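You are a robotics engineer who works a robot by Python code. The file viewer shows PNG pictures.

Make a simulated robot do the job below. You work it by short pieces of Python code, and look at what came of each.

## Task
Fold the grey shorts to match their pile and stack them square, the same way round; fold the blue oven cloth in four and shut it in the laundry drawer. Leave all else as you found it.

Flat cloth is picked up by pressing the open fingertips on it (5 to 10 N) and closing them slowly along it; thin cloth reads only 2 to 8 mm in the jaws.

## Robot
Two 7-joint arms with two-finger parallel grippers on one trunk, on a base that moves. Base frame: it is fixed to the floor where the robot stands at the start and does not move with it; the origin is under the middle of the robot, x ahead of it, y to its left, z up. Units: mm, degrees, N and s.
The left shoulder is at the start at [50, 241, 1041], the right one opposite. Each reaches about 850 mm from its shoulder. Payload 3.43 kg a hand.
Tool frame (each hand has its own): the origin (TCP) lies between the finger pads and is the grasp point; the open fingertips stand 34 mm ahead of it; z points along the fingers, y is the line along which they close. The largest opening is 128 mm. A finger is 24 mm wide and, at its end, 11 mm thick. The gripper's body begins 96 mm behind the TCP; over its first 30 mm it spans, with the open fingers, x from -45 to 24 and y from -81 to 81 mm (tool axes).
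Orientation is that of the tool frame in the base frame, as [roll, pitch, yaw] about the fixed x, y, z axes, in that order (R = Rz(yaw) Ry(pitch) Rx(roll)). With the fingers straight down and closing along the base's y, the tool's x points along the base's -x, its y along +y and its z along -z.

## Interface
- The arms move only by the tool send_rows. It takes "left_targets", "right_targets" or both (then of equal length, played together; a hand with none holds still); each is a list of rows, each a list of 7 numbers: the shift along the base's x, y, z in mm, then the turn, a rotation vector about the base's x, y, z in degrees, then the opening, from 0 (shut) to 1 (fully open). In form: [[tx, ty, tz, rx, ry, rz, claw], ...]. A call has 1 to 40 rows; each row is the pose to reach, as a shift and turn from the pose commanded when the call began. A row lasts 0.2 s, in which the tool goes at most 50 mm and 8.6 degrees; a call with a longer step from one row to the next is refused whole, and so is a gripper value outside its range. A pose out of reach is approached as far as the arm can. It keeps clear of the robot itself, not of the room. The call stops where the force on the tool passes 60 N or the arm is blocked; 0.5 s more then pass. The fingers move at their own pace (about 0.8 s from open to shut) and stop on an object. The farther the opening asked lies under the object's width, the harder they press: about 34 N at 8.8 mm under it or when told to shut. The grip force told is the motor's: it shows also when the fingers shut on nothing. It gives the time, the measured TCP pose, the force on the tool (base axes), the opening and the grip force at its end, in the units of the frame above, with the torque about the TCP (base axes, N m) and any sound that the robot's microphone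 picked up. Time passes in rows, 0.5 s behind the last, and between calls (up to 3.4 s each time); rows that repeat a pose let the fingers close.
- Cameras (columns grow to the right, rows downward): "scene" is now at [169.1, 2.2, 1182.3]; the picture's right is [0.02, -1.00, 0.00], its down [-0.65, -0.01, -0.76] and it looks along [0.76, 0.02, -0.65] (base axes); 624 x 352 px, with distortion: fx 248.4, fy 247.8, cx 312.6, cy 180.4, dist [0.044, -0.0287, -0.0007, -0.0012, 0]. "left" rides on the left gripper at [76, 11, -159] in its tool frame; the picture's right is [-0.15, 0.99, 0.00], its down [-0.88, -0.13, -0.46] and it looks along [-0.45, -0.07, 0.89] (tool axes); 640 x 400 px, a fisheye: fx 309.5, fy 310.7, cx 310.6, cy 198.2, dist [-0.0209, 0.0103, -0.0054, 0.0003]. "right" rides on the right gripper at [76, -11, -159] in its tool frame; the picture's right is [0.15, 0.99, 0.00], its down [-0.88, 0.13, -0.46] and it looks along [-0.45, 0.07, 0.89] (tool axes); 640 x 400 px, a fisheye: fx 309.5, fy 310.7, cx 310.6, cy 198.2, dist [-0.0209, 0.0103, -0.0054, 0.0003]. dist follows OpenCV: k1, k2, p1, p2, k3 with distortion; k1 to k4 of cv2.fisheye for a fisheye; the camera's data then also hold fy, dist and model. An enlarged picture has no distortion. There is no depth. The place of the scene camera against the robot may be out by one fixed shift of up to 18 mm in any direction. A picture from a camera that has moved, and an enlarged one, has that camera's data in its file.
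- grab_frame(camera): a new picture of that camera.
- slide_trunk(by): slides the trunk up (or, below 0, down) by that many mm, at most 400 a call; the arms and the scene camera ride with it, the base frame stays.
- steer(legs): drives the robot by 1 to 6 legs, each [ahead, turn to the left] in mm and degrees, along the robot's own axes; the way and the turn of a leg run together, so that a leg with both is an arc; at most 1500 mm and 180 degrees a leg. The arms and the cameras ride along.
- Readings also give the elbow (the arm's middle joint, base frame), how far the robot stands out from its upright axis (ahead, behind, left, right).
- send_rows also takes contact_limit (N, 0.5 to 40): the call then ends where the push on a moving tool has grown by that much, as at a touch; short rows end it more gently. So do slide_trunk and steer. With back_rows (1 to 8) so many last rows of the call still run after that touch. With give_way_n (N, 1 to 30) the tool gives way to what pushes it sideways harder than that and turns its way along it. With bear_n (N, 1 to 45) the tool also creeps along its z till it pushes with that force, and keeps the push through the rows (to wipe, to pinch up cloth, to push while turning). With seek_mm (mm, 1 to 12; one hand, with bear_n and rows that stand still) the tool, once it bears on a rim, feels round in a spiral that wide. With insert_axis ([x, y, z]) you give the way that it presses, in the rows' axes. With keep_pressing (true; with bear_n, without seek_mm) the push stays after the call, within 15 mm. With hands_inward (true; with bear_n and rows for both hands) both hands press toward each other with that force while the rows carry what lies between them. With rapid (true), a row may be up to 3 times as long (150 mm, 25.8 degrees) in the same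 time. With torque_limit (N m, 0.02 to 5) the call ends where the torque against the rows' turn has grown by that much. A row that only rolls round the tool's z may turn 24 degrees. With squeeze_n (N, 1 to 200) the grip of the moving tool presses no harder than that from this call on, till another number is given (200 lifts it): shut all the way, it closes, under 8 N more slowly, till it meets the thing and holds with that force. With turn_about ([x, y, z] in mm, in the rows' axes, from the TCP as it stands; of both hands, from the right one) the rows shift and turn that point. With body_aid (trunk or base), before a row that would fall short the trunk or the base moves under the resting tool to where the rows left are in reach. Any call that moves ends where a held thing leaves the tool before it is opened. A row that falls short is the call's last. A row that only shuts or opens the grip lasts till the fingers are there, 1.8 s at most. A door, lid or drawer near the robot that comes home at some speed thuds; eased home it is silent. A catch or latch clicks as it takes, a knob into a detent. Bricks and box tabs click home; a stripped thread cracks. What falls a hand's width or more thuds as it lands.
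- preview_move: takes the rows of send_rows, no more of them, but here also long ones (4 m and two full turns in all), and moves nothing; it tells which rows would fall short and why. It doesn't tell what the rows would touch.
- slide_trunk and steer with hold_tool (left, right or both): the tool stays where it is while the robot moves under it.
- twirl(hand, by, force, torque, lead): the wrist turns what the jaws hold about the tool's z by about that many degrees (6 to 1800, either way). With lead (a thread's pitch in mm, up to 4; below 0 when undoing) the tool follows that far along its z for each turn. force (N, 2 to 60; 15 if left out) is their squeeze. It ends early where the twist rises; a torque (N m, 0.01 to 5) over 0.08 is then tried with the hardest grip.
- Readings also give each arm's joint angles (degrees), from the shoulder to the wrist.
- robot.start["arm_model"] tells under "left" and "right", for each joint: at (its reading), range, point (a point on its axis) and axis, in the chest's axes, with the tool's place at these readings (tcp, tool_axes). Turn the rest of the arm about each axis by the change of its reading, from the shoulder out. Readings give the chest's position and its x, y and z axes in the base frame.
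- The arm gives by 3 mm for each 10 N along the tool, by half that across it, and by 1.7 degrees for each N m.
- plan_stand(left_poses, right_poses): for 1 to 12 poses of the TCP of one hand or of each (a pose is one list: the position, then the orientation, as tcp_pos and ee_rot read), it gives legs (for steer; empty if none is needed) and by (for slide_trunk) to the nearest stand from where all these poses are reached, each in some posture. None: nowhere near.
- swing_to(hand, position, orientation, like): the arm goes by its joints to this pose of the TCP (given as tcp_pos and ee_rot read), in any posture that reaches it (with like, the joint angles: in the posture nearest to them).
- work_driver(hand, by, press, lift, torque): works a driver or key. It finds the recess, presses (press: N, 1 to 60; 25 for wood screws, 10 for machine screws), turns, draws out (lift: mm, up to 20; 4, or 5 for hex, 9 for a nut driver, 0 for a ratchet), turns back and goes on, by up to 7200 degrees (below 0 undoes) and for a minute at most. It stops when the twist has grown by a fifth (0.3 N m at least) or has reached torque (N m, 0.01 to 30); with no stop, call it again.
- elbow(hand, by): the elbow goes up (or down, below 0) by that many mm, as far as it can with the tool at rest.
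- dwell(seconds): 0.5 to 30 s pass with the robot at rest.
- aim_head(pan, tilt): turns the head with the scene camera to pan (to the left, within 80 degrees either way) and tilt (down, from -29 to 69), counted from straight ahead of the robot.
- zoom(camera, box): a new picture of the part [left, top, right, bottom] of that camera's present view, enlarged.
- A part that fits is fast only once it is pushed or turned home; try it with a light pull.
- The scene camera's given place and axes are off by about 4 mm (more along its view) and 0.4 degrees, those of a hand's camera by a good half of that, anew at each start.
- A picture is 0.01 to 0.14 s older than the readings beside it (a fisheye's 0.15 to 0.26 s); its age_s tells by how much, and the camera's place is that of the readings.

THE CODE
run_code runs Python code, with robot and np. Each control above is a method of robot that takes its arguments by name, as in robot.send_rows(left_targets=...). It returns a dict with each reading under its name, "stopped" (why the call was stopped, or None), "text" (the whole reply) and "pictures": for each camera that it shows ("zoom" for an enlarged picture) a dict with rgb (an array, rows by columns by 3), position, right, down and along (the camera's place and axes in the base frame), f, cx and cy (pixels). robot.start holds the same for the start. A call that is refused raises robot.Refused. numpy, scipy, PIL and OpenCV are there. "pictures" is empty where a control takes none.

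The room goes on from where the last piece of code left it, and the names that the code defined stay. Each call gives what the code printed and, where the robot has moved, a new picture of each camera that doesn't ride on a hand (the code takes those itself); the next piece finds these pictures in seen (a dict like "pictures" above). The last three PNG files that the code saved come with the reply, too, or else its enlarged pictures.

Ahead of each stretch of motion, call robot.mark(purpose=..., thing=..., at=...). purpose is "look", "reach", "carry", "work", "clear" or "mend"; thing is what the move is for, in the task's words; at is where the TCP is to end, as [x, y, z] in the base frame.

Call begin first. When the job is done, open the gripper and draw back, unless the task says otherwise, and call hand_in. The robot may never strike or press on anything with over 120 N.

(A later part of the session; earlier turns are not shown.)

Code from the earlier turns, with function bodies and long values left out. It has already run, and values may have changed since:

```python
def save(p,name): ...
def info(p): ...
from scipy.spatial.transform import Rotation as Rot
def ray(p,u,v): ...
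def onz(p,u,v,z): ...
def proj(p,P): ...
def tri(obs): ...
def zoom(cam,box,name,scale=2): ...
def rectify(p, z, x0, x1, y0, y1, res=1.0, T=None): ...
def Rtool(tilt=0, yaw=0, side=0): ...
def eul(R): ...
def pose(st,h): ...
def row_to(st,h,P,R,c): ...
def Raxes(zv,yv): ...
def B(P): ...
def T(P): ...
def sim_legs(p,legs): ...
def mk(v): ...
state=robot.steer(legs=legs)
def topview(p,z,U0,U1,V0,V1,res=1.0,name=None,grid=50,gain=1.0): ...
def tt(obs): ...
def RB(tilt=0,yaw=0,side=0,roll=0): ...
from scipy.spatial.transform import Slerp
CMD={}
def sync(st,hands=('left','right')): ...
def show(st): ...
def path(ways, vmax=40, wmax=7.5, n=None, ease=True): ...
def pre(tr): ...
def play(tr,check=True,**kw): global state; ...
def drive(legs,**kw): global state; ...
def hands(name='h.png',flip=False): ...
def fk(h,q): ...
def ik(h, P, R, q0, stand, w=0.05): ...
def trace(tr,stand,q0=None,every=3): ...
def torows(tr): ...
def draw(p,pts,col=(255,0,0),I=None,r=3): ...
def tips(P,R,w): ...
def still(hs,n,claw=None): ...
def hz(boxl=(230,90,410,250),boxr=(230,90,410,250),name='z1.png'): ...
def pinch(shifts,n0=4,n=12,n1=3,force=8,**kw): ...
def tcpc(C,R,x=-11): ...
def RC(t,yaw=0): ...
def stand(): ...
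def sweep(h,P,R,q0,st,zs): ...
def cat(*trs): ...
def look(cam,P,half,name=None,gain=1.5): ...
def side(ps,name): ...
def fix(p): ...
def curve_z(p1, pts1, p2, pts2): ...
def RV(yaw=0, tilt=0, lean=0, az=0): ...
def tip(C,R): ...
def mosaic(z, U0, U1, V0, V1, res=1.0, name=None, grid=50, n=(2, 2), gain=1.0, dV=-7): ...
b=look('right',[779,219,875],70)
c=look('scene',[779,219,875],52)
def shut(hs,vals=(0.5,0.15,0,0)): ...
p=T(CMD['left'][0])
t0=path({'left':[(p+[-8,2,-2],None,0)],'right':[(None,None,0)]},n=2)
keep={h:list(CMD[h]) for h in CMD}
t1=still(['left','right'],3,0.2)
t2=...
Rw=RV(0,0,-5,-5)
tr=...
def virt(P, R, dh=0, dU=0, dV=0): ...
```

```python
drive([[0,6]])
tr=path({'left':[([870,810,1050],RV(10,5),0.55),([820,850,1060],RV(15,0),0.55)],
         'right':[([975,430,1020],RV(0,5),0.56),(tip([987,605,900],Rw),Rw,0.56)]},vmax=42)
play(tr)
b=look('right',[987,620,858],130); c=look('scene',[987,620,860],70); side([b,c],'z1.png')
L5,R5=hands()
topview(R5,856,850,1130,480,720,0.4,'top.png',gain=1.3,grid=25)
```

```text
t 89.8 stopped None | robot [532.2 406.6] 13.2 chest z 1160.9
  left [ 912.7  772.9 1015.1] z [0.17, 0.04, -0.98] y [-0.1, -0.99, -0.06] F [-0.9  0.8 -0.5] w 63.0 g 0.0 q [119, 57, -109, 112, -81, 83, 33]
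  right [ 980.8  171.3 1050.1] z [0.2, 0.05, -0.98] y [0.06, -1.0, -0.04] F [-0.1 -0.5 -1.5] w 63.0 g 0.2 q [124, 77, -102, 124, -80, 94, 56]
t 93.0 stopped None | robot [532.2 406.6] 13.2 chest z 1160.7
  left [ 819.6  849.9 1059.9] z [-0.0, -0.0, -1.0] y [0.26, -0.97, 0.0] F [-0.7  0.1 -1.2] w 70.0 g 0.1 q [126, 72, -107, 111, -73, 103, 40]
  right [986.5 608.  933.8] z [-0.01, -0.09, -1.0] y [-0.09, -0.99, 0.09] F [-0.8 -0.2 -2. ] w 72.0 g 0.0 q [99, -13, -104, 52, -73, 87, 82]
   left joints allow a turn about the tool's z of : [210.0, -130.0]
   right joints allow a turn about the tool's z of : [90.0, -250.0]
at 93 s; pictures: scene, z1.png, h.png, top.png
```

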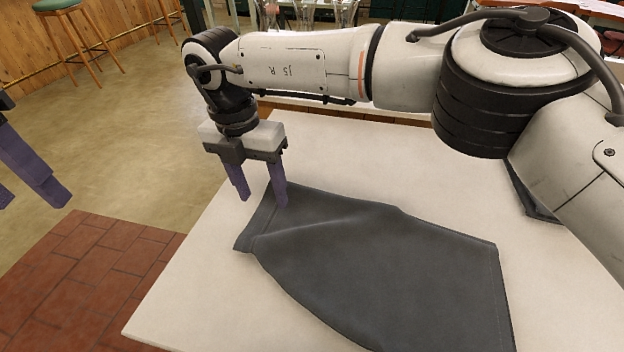

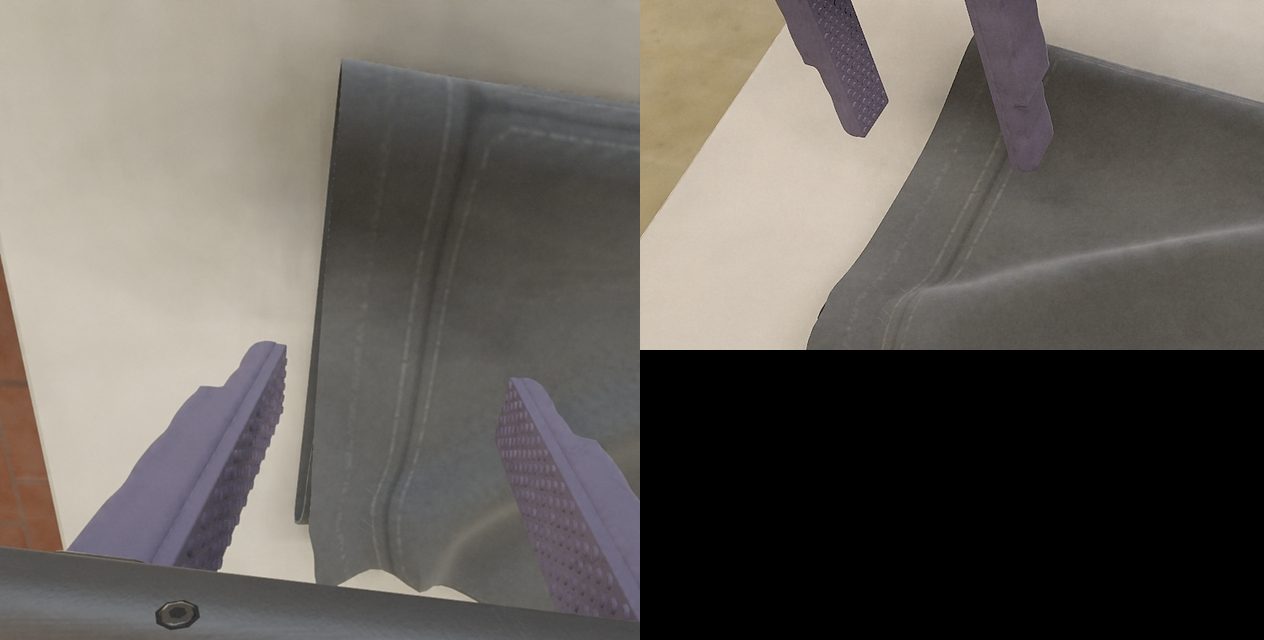

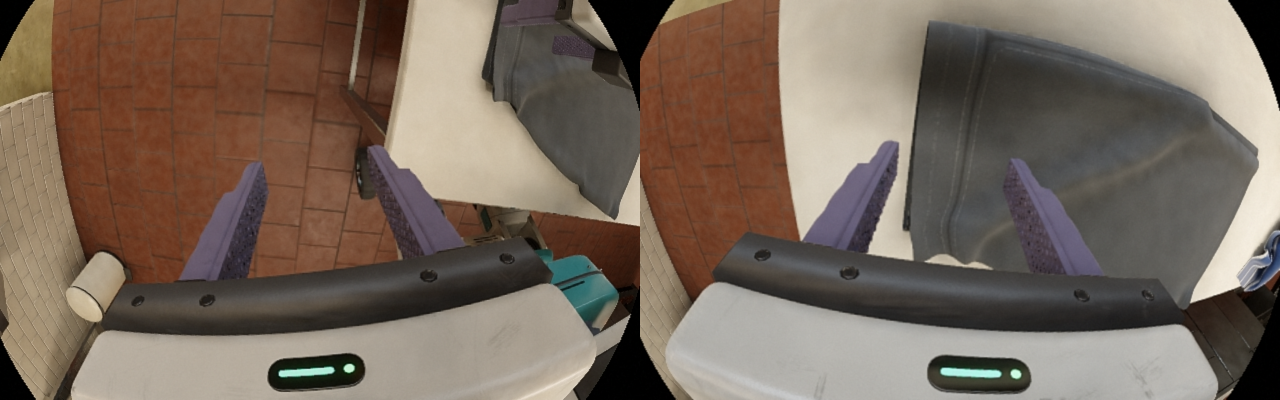

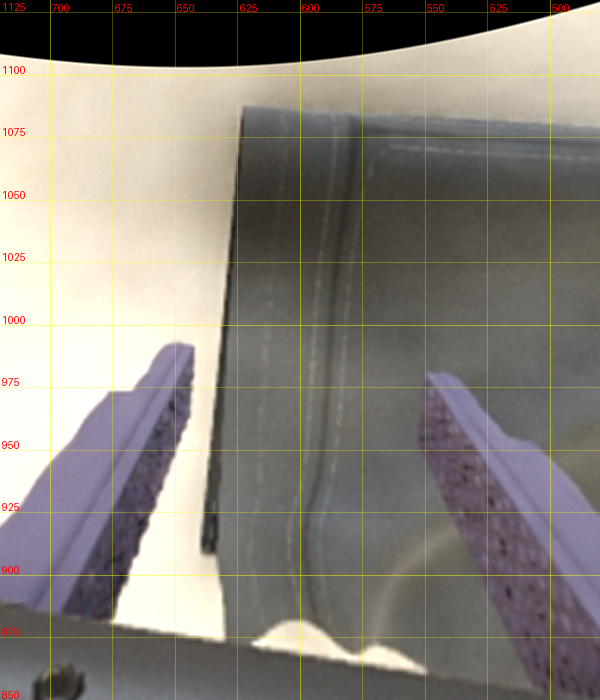

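```python
play(path({'right':[(tip([988,603,858],Rw),Rw,0.56)]},n=3))
robot.mark(purpose='work',thing='grey shorts, fold waist over hems',at=B([950,178,900]).tolist())
pinch({'right':[-2.5,-28,0]},n0=6,n=13,n1=4,force=8)
b=look('right',[987,580,870],110); c=look('scene',[987,590,865],70); a=look('left',[987,590,865],70); side([b,a],'z1.png'); side([c],'z2.png')
```

```text
t 94.0 stopped None | robot [532.2 406.7] 13.2 chest z 1160.7
  left [ 819.7  849.9 1059.7] z [-0.0, -0.0, -1.0] y [0.26, -0.97, 0.0] F [-0.9  0.2 -1. ] w 70.0 g 0.0 q [126, 72, -107, 111, -73, 103, 40]
  right [988.1 606.2 891.5] z [-0.01, -0.09, -1.0] y [-0.09, -0.99, 0.09] F [ 0.4  0.5 -0.4] w 72.0 g 0.0 q [95, -13, -107, 52, -75, 83, 82]
   right joints allow a turn about the tool's z of : [90.0, -250.0]
t 99.0 stopped None | robot [532.2 406.7] 13.2 chest z 1160.8
  left [ 819.2  850.1 1060.3] z [0.0, -0.0, -1.0] y [0.26, -0.97, 0.0] F [-1.3  0.3 -0.8] w 70.0 g 0.1 q [126, 72, -107, 111, -73, 103, 40]
  right [985.6 578.7 887.7] z [-0.0, -0.09, -1.0] y [-0.09, -0.99, 0.09] F [-1.   1.3  8.6] w 11.2 g 33.9 q [96, -7, -107, 62, -76, 81, 85]
   left_mean force : [-1.27, 0.49, -0.83]
   right_mean force : [-0.22, 2.07, 7.32]
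   right joints allow a turn about the tool's z of : [90.0, -250.0]
at 99 s; pictures: scene, z1.png, z2.png
```

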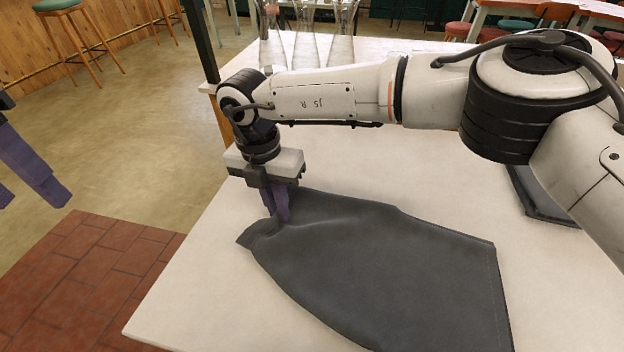

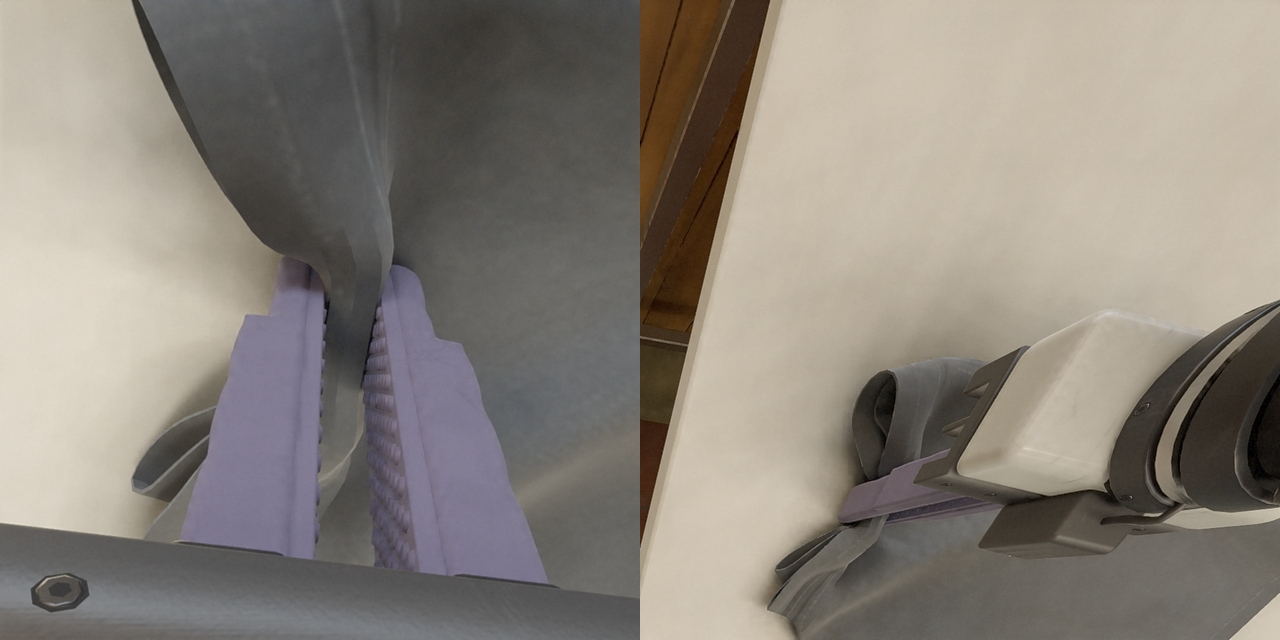

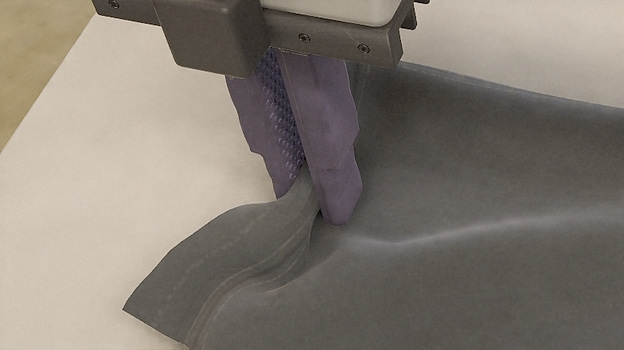

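```python
def wp(V,z,lean):
    R=RV(0,0,lean,-5); return (tip([986-0.087*(575-V),V,z],R),R,0)
tr=path({'right':[wp(560,895,0),wp(485,985,10),wp(375,1035,22),wp(268,990,36),wp(205,925,43)]},vmax=25,wmax=6)
play(tr)
L5,R5=hands()
z=zoom('scene',[250,130,610,340],'z2.png')
mosaic(860,720,1150,50,600,0.5,'top.png',n=(2,3),gain=1.4)
```

```text
t 104.1 stopped None | robot [532.2 406.7] 13.2 chest z 1160.6
  left [ 819.9  850.2 1060. ] z [-0.0, -0.0, -1.0] y [0.26, -0.97, 0.0] F [-0.7 -0.2 -0.5] w 70.0 g 0.1 q [126, 72, -106, 111, -73, 103, 40]
  right [952.4 180.2 945.6] z [0.05, 0.67, -0.74] y [-0.06, -0.73, -0.68] F [ 0.3 -1.2 -0.5] w 10.5 g 34.6 q [96, 99, -104, 118, -56, 61, 25]
   right joints allow a turn about the tool's z of : [150.0, -200.0]
at 104 s; pictures: scene, h.png, z2.png, top.png
```

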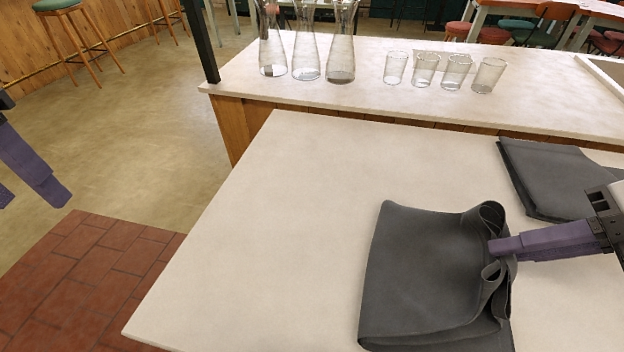

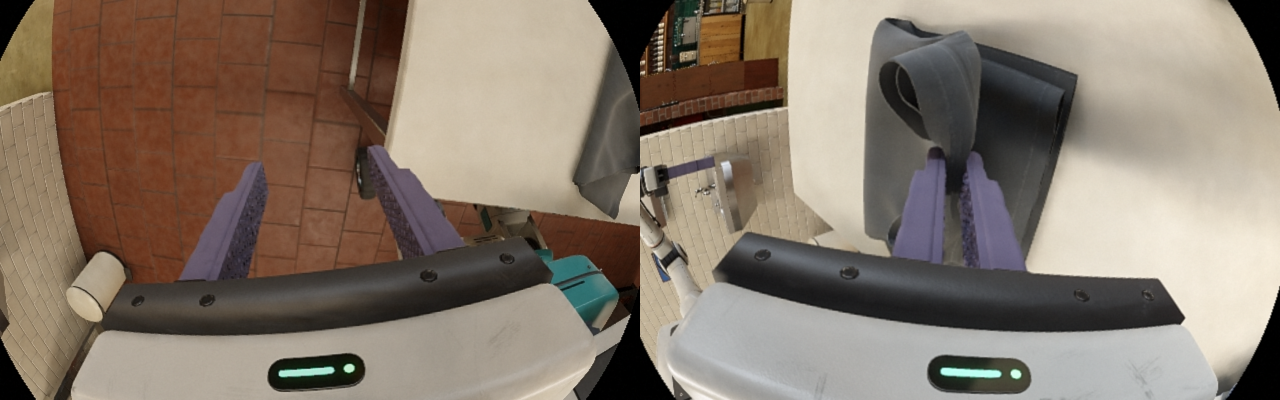

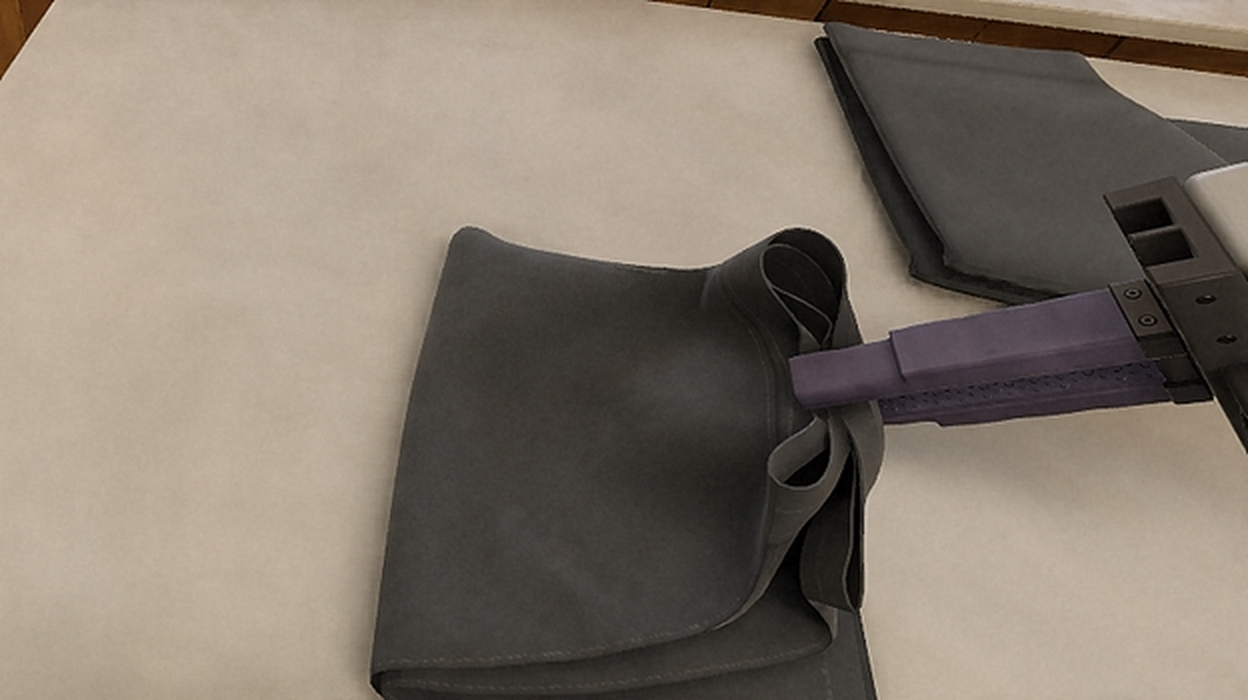

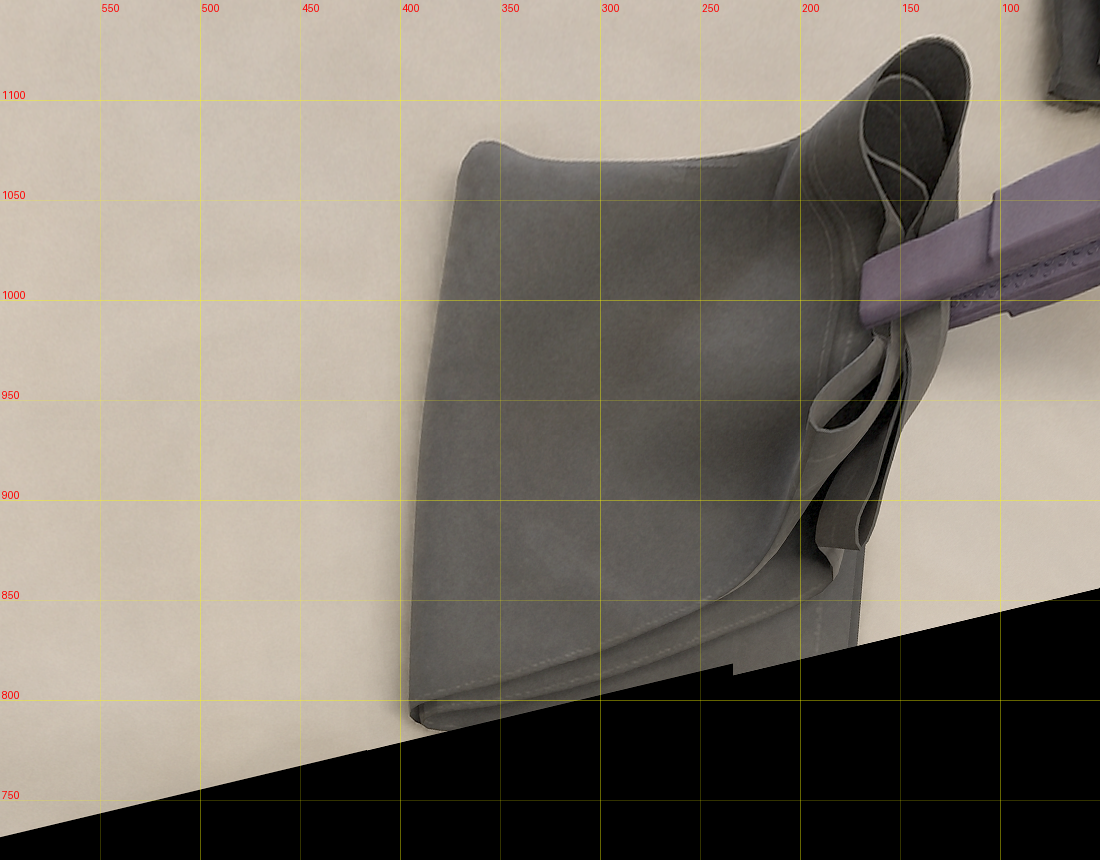

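```python
t1=path({'right':[wp(172,905,46),wp(153,880,48)]},vmax=18,wmax=6)
play(t1)
L5,R5=hands()
mosaic(860,720,1150,20,500,0.5,'top.png',n=(2,3),gain=1.4)
```

```text
t 105.8 stopped None | robot [532.3 406.7] 13.2 chest z 1160.6
  left [ 819.9  850.2 1059.9] z [-0.0, -0.0, -1.0] y [0.26, -0.97, 0.0] F [-0.5 -0.4 -0.5] w 70.0 g 0.2 q [126, 72, -107, 111, -73, 103, 40]
  right [947.6 126.7 898.5] z [0.06, 0.74, -0.67] y [-0.06, -0.67, -0.74] F [ 0.4 -0.3  0.2] w 10.5 g 34.0 q [93, 103, -112, 108, -46, 60, 3]
   right joints allow a turn about the tool's z of : [170.0, -180.0]
at 106 s; pictures: scene, h.png, top.png
```

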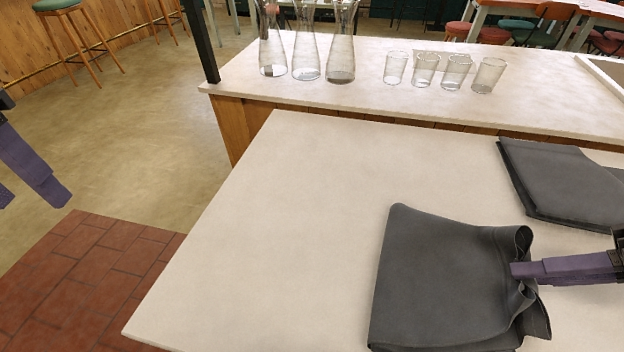

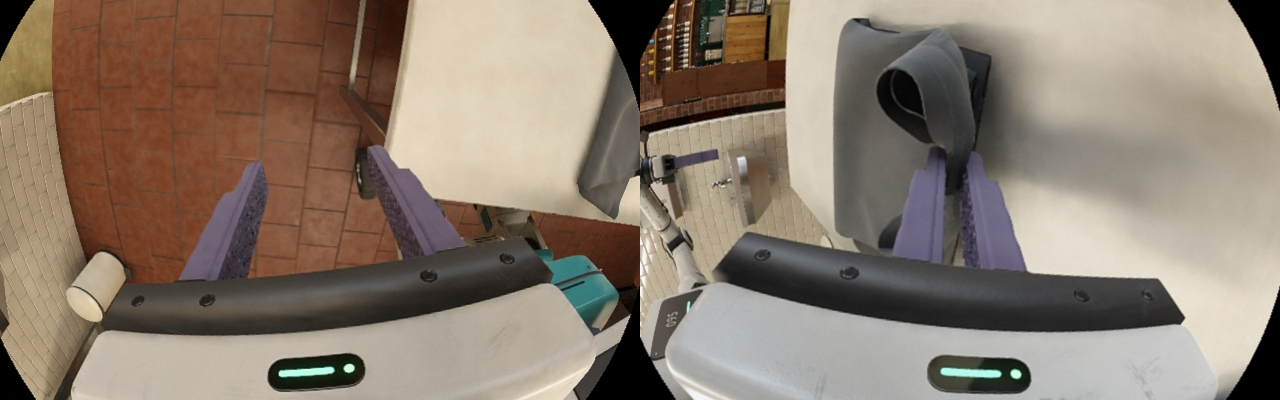

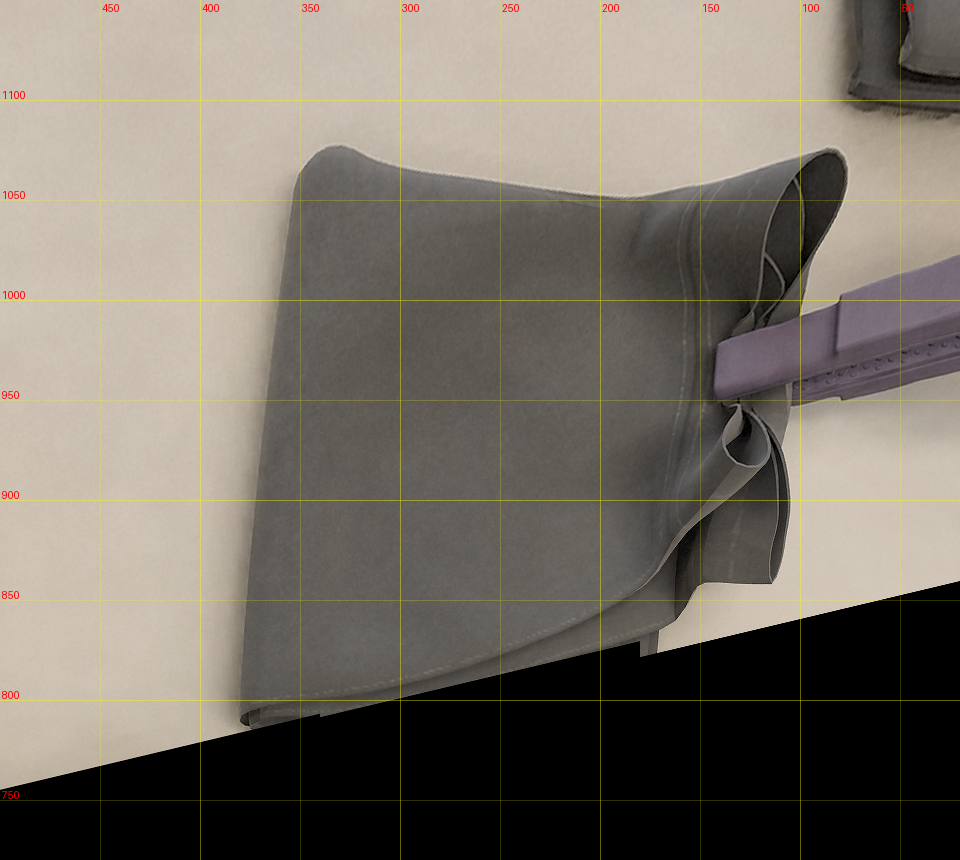

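```python
robot.mark(purpose='clear',thing='grey shorts',at=B([945,70,970]).tolist())
p,R,_=CMD['right']; p=T(p)
P=np.array([p+[0,0,1],p+[0,3,5],p+[0,6,10],p+[0,6,12],p+[-1,-6,14],p+[-3,-25,20],p+[-4,-45,35],p+[-4,-55,55],p+[-4,-57,65]])
play({'right':(B(P),Rot.concatenate([R]*len(P)),np.array([0.2,0.3,0.36,0.36,0.36,0.36,0.36,0.36,0.36]))})
L5,R5=hands()
mosaic(860,720,1150,20,500,0.5,'top.png',n=(2,3),gain=1.4)
c=look('scene',[950,150,875],90); b=look('right',[950,150,875],130); side([c,b],'z1.png')
```

```text
t 108.3 stopped None | robot [532.2 406.7] 13.2 chest z 1160.9
  left [ 819.8  850.2 1059.8] z [-0.0, -0.0, -1.0] y [0.26, -0.97, 0.0] F [-0.5 -0.1 -0.8] w 70.0 g 0.1 q [126, 72, -107, 111, -73, 103, 40]
  right [942.8  69.1 963. ] z [0.06, 0.74, -0.67] y [-0.06, -0.67, -0.74] F [ 0.3 -1.6 -0.1] w 45.5 g 0.1 q [98, 109, -102, 102, -46, 78, 5]
   right joints allow a turn about the tool's z of : [170.0, -190.0]
at 108 s; pictures: scene, h.png, top.png, z1.png
```

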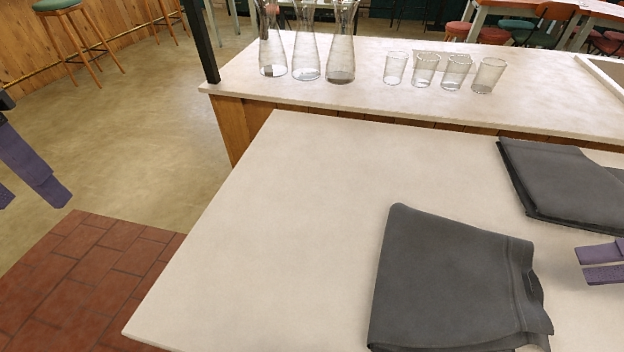

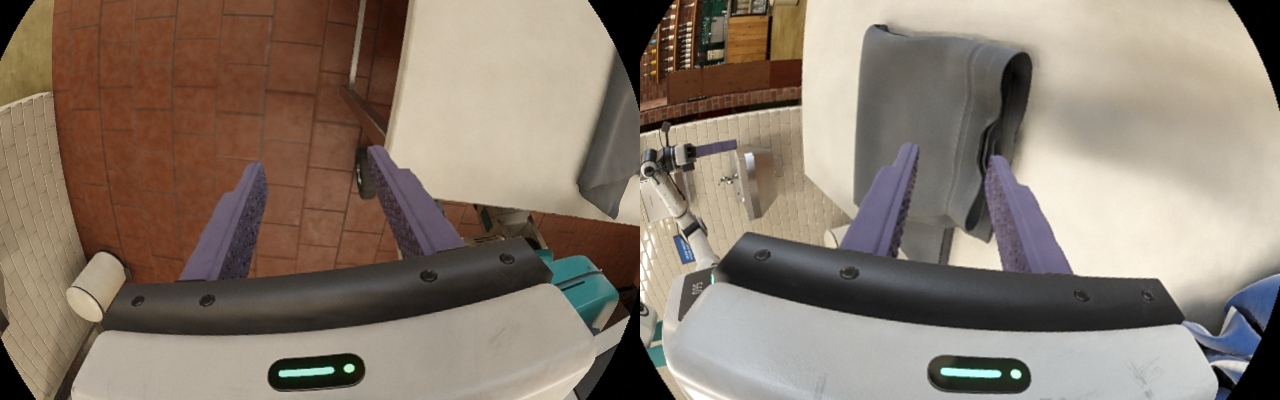

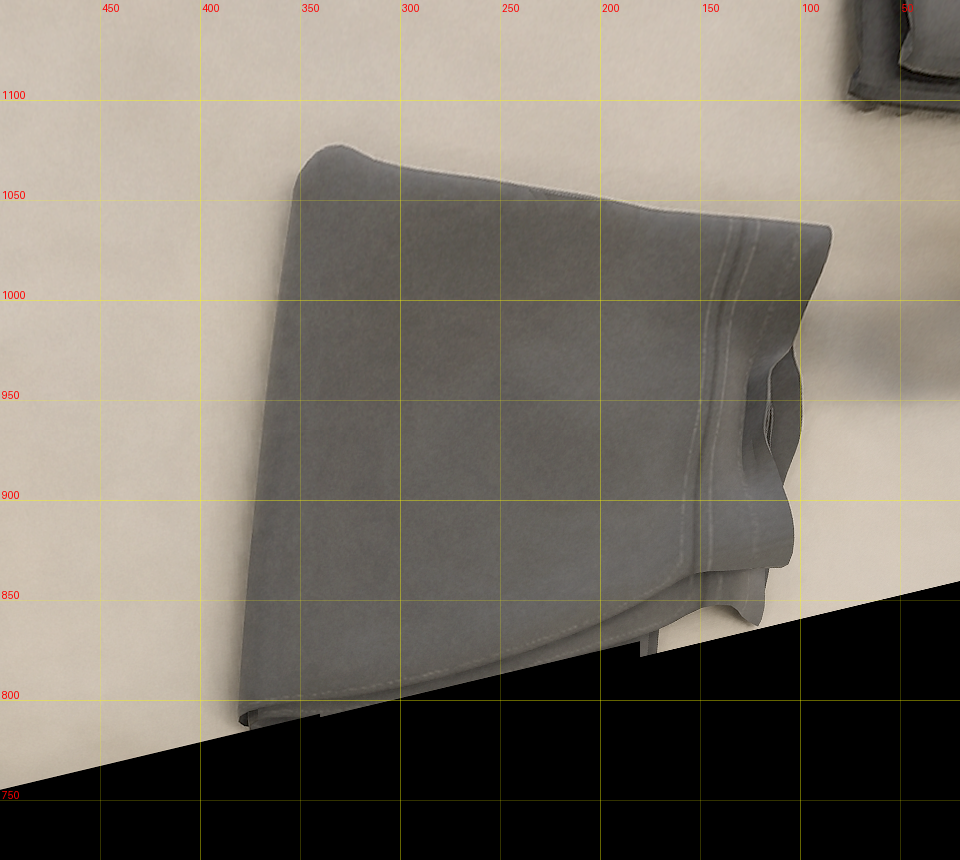

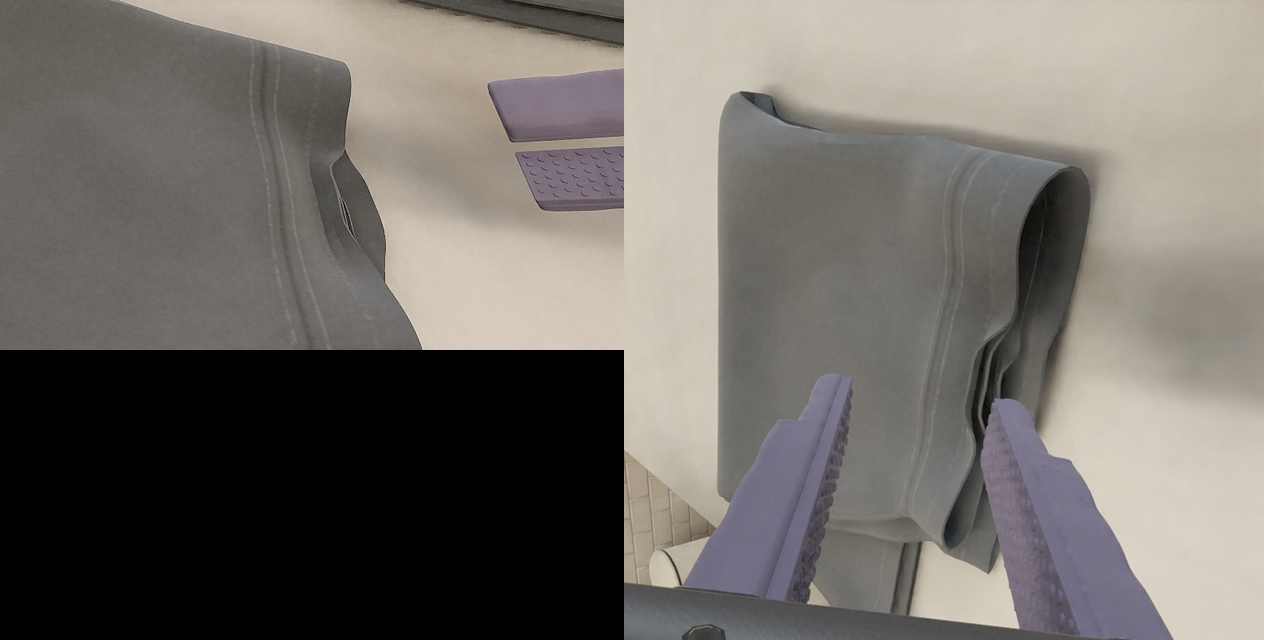

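```python
Rg=RV(0,0,-25,-5.7)
qL=np.array(state['left_joint angles']); qR=np.array(state['right_joint angles'])
def chain(h,q,steps):
    prev=None
    for P,R,st in steps:
        P=np.array(P,float); st=np.array(st,float)
        if prev is not None:
            for f in np.linspace(0,1,8)[1:-1]:
                q,e,a=ik(h,prev[0]*(1-f)+P*f,Slerp([0,1],Rot.concatenate([prev[1],R]))(f),q,prev[2]*(1-f)+st*f)
        q,e,a=ik(h,P,R,q,st); prev=(P,R,st)
        print(h,P.round(),q.round().astype(int),round(e,1),round(a,1))
    return q
s0=stand()
for sV in (-70,30):
    s1=(560,sV,0,1161); print('stand',s1)
    for h,q,G,V in (('left',qL,[1025,357,860],30),('right',qR,[825,377,860],-170)):
        Pc=T(CMD[h][0])
        chain(h,q,[(Pc,CMD[h][1],s0),(tip(G,Rg),Rg,s0),(tip([1080,V,1220],RV(90,35)),RV(90,35),s1),(tip([1340,V,1140],RV(90,45)),RV(90,45),s1),(tip([1240,V,1030],RV(90,45)),RV(90,45),s1),(tip([1125,V,905],RV(90,45)),RV(90,45),s1)])
```

```text
stand (560, -70, 0, 1161)
left [ 820.  850. 1060.] [ 127   73 -107  111  -73  103   40] 0.0 0.0
left [1026.  371.  891.] [  89   -3 -100   61  -67   64   39] 0.0 0.0
left [1060.   30. 1248.] [ 144   26 -107   94  -73   81  154] 0.0 0.0
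left [1316.   30. 1164.] [ 116    5 -113   43  -85   59  130] 0.0 0.0
left [1216.   30. 1054.] [ 121   19 -123   88 -106   53  168] 0.0 0.0
left [1101.   30.  929.] [  72   33  -83  115 -149   86  171] 0.0 0.0
right [943.  71. 968.] [  99  108 -102  103  -46   78    6] 0.0 0.0
right [826. 391. 891.] [  93   10 -103  113  -79   99  121] 0.0 0.0
right [1060. -170. 1248.] [122  27 -77  94 -92 102 -23] 0.0 0.0
right [1316. -170. 1164.] [ 106    7  -87   43 -110   69  -51] 0.0 0.0
right [1216. -170. 1054.] [ 100   26  -93   88 -123   72  -21] 0.0 0.0
right [1101. -170.  929.] [  89   32 -101  115 -142   78    3] 0.0 0.0
stand (560, 30, 0, 1161)
left [ 820.  850. 1060.] [ 127   73 -107  111  -73  103   40] 0.0 0.0
left [1026.  371.  891.] [  89   -3 -100   61  -67   64   39] 0.0 0.0
left [1060.   30. 1248.] [ 143    9 -106   82  -70   80  159] 0.0 0.0
left [1316.   30. 1164.] [ 109  -19 -113    9  -80   64  121] 1.8 0.4
left [1216.   30. 1054.] [ 119    3 -121   76 -100   56  171] 0.0 0.0
left [1101.   30.  929.] [  69   14  -80  103 -154   94  171] 0.0 0.0
right [943.  71. 968.] [  99  108 -102  103  -46   78    6] 0.0 0.0
right [826. 391. 891.] [  93   10 -103  113  -79   99  121] 0.0 0.0
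right [1060. -170. 1248.] [121  42 -76 100 -91 102 -33] 0.0 0.0
right [1316. -170. 1164.] [ 105   21  -85   52 -109   69  -57] 0.0 0.0
right [1216. -170. 1054.] [  97   41  -90   94 -121   69  -31] 0.0 0.0
right [1101. -170.  929.] [  85   52  -97  121 -144   71   -9] 0.0 0.0
at 108 s; pictures: none, as the robot has not moved
```

```python
Rg=RV(0,0,-11,-5.7)
robot.mark(purpose='reach',thing='folded grey shorts, fold edge',at=B([1018,345,892]).tolist())
tr=path({'left':[([950,600,1020],RV(5,0,-6),0.5),(tip([1020,342,915],Rg),Rg,0.48)],
         'right':[([860,240,1000],RV(0,0,15,-5),0.45),(tip([822,361,915],Rg),Rg,0.48)]},vmax=42)
play(tr)
L5,R5=hands()
a=look('left',[1000,350,865],130); b=look('right',[822,365,865],130); side([a,b],'z1.png')
```

```text
NOT RUN: right hand would fall short: row 9 (row 9: joint 4 at its end (1 is at the shoulder); short by 11.0 mm and 2.0 degrees; another posture of the arm reaches the last pose; with body_aid the robot looks for a place from which the rows are in reach)
Traceback (most recent call last):
  File "code63", line 6, in <module>
    play(tr)
    ~~~~^^^^
  File "code16", line 59, in play
    if not t.startswith('every row'): print('NOT RUN:',t); raise RuntimeError('reach')
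                                                           ^^^^^^^^^^^^^^^^^^^^^^^^^^^
RuntimeError: reach
at 108 s; pictures: scene
```

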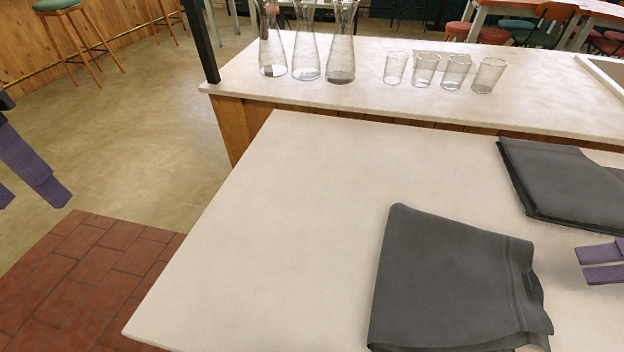

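```python
tr=path({'left':[([950,600,1020],RV(5,0,-6),0.5),(tip([1020,342,915],Rg),Rg,0.48)],
         'right':[([905,290,995],RV(0,0,12,-5),0.45),(tip([822,361,915],Rg),Rg,0.48)]},vmax=42)
play(tr)
L5,R5=hands()
a=look('left',[1000,350,865],130); b=look('right',[822,365,865],130); side([a,b],'z1.png')
```

```text
t 112.0 stopped None | robot [532.2 406.7] 13.3 chest z 1160.2
  left [1020.5  348.5  948.2] z [-0.02, -0.19, -0.98] y [-0.1, -0.98, 0.19] F [-0.8  1.1 -2.7] w 61.0 g 0.1 q [99, -15, -101, 53, -67, 76, 46]
  right [822.9 365.9 943.5] z [-0.02, -0.19, -0.98] y [-0.1, -0.98, 0.2] F [-0.1  0.5 -1.4] w 61.5 g 0.0 q [100, 26, -96, 129, -77, 92, 121]
   left joints allow a turn about the tool's z of : [220.0, -110.0]
   right joints allow a turn about the tool's z of : [50.0, -290.0]
at 112 s; pictures: scene, h.png, z1.png
```

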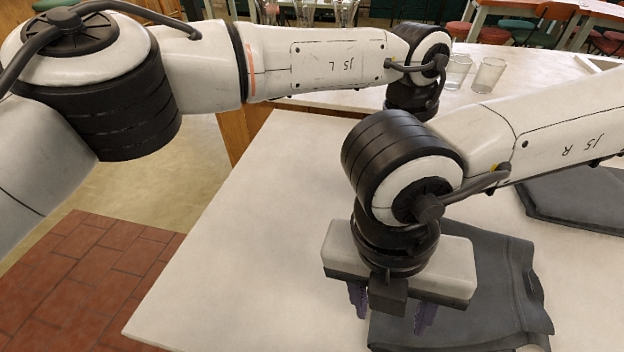

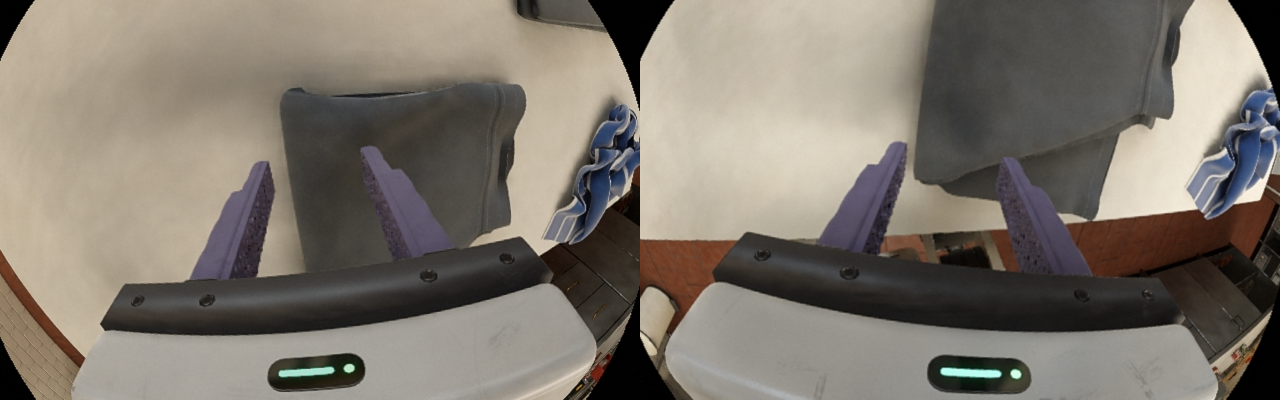

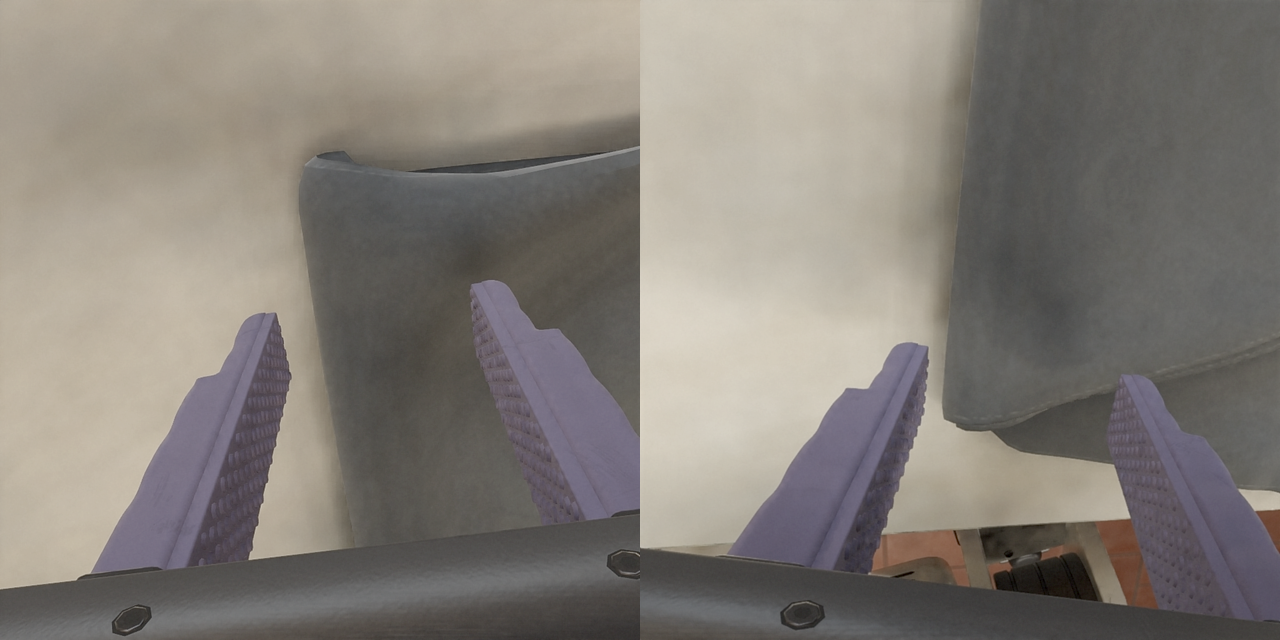

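```python
print([T(onz(a,u,v,863)).round() for u,v in [(300,200),(315,320),(335,430),(355,545)]], T(onz(a,330,153,863)))
print([T(onz(b,u-640,v,863)).round() for u,v in [(978,0),(962,190),(950,330),(944,418)]], T(onz(b,1000-640,423,870)),T(onz(b,1110-640,385,868)))
for h,p in (('left',a),('right',b)):
    P,R=pose(state,h); print(h,proj(p,tips(P,R,61)).round())
```

```text
[array([1056.,  347.,  863.]), array([1010.,  355.,  863.]), array([959., 361., 863.]), array([894., 368., 863.])] [1068.9  331.6  863. ]
[array([938., 367., 863.]), array([883., 372., 863.]), array([833., 376., 863.]), array([795., 378., 863.])] [794.9 355.8 870. ] [809.8 308.8 868. ]
left [[278. 377.]
 [263. 310.]
 [460. 353.]
 [454. 283.]]
right [[281. 421.]
 [286. 355.]
 [455. 445.]
 [469. 381.]]
at 112 s; pictures: none, as the robot has not moved
```

```python
play(path({'left':[(tip([1022,333,863],Rg),Rg,0.47)],'right':[(tip([830,354,863],Rg),Rg,0.47)]},n=4))
def pinch(shifts,n0=4,n=12,n1=3,force=8,sat=1.0,**kw):
    tr={}
    for h,s in shifts.items():
        p,R,c=CMD[h]; f=np.r_[np.zeros(n0),np.linspace(0,1,n+1)[1:],np.ones(n1)]
        fs=np.minimum(np.r_[0,f[:-1]]/sat,1)
        tr[h]=(p+fs[:,None]*B(s),Rot.concatenate([R]*len(f)),c*(1-f))
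    return play(tr,bear_n=force,**kw)
robot.mark(purpose='work',thing='folded grey shorts, pinch the fold edge',at=B([1020,320,892]).tolist())
pinch({'left':[-2,-19,0],'right':[-2,-19,0]},n0=6,n=11,n1=4,force=7,sat=0.68,squeeze_n=16)
L5,R5=hands()
a=look('left',[1020,320,875],110); b=look('right',[828,340,875],110); side([a,b],'z1.png')
c=look('scene',[828,335,870],70,'z2.png')
```

```text
t 113.8 stopped None | robot [532.2 406.7] 13.2 chest z 1162.1
  left [1021.9  339.5  895.9] z [-0.02, -0.19, -0.98] y [-0.1, -0.98, 0.19] F [-1.   0.1 -2.2] w 61.0 g 0.0 q [93, -17, -104, 50, -69, 71, 45]
  right [830.8 358.5 892. ] z [-0.02, -0.19, -0.98] y [-0.1, -0.98, 0.19] F [-0.1 -0.6 -0.9] w 61.5 g 0.1 q [95, 27, -103, 129, -87, 87, 120]
   left joints allow a turn about the tool's z of : [220.0, 0.0]
   right joints allow a turn about the tool's z of : [50.0, -290.0]
NOT RUN: left hand would fall short: row 10, 11, 12, 13, 14, 15, 16, 17, 18, 19, 20, 21 (row 10: the arm would meet the robot's body; short by 4.0 mm and 0.0 degrees; no clear posture reaches the last pose from here; it does with the tool turned by [-4.0, -14.0, 3.0] degrees about the base axes; with body_aid the robot looks for a place from which the rows are in reach)
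Traceback (most recent call last):
  File "code66", line 11, in <module>
    pinch({'left':[-2,-19,0],'right':[-2,-19,0]},n0=6,n=11,n1=4,force=7,sat=0.68,squeeze_n=16)
    ~~~~~^^^^^^^^^^^^^^^^^^^^^^^^^^^^^^^^^^^^^^^^^^^^^^^^^^^^^^^^^^^^^^^^^^^^^^^^^^^^^^^^^^^^^
  File "code66", line 9, in pinch
    return play(tr,bear_n=force,**kw)
  File "code16", line 59, in play
    if not t.startswith('every row'): print('NOT RUN:',t); raise RuntimeError('reach')
                                                           ^^^^^^^^^^^^^^^^^^^^^^^^^^^
RuntimeError: reach
at 114 s; pictures: scene
```

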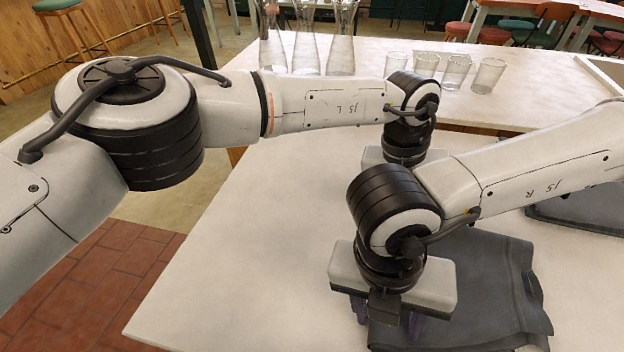

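```python
sync(state)
def pinch2(spec,n0=6,n=11,n1=4,force=7,sat=1.0,**kw):
    # spec: hand:(shift of the fingertips, end orientation)
    tr={}
    for h,(s,R2) in spec.items():
        p,R,c=CMD[h]; f=np.r_[np.zeros(n0),np.linspace(0,1,n+1)[1:],np.ones(n1)]
        fs=np.minimum(np.r_[0,f[:-1]]/sat,1)
        Ri=Slerp([0,1],Rot.concatenate([R,R2 if R2 is not None else R]))(fs)
        tp=p+R.apply([0,0,34])+fs[:,None]*B(s)
        tr[h]=(tp-Ri.apply([0,0,34]),Ri,c*(1-f))
    return play(tr,bear_n=force,**kw)
Rg2=RV(0,0,-17,-5.7)
pinch2({'left':([-2,-18,0],Rg2),'right':([-2,-18,0],Rg2)},sat=0.68,squeeze_n=16)
L5,R5=hands()
a=look('left',[1020,320,875],110); b=look('right',[828,340,875],110); side([a,b],'z1.png')
c=look('scene',[828,335,870],70,'z2.png')
```

```text
t 119.1 stopped None | robot [532.2 406.7] 13.2 chest z 1162.2
  left [1019.3  320.5  890.1] z [-0.04, -0.3, -0.95] y [-0.09, -0.95, 0.3] F [-3.4 -0.9  8. ] w 17.0 g 14.7 q [90, -16, -102, 50, -68, 68, 44]
  right [829.1 343.  888.2] z [-0.02, -0.29, -0.96] y [-0.1, -0.95, 0.29] F [2.3 1.1 6.8] w 14.0 g 15.8 q [95, 25, -105, 127, -85, 91, 120]
   left_mean force : [-3.05, -0.33, 7.9]
   right_mean force : [2.27, 0.65, 6.94]
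   left joints allow a turn about the tool's z of : [210.0, -90.0]
   right joints allow a turn about the tool's z of : [50.0, -290.0]
at 119 s; pictures: scene, h.png, z1.png, z2.png
```

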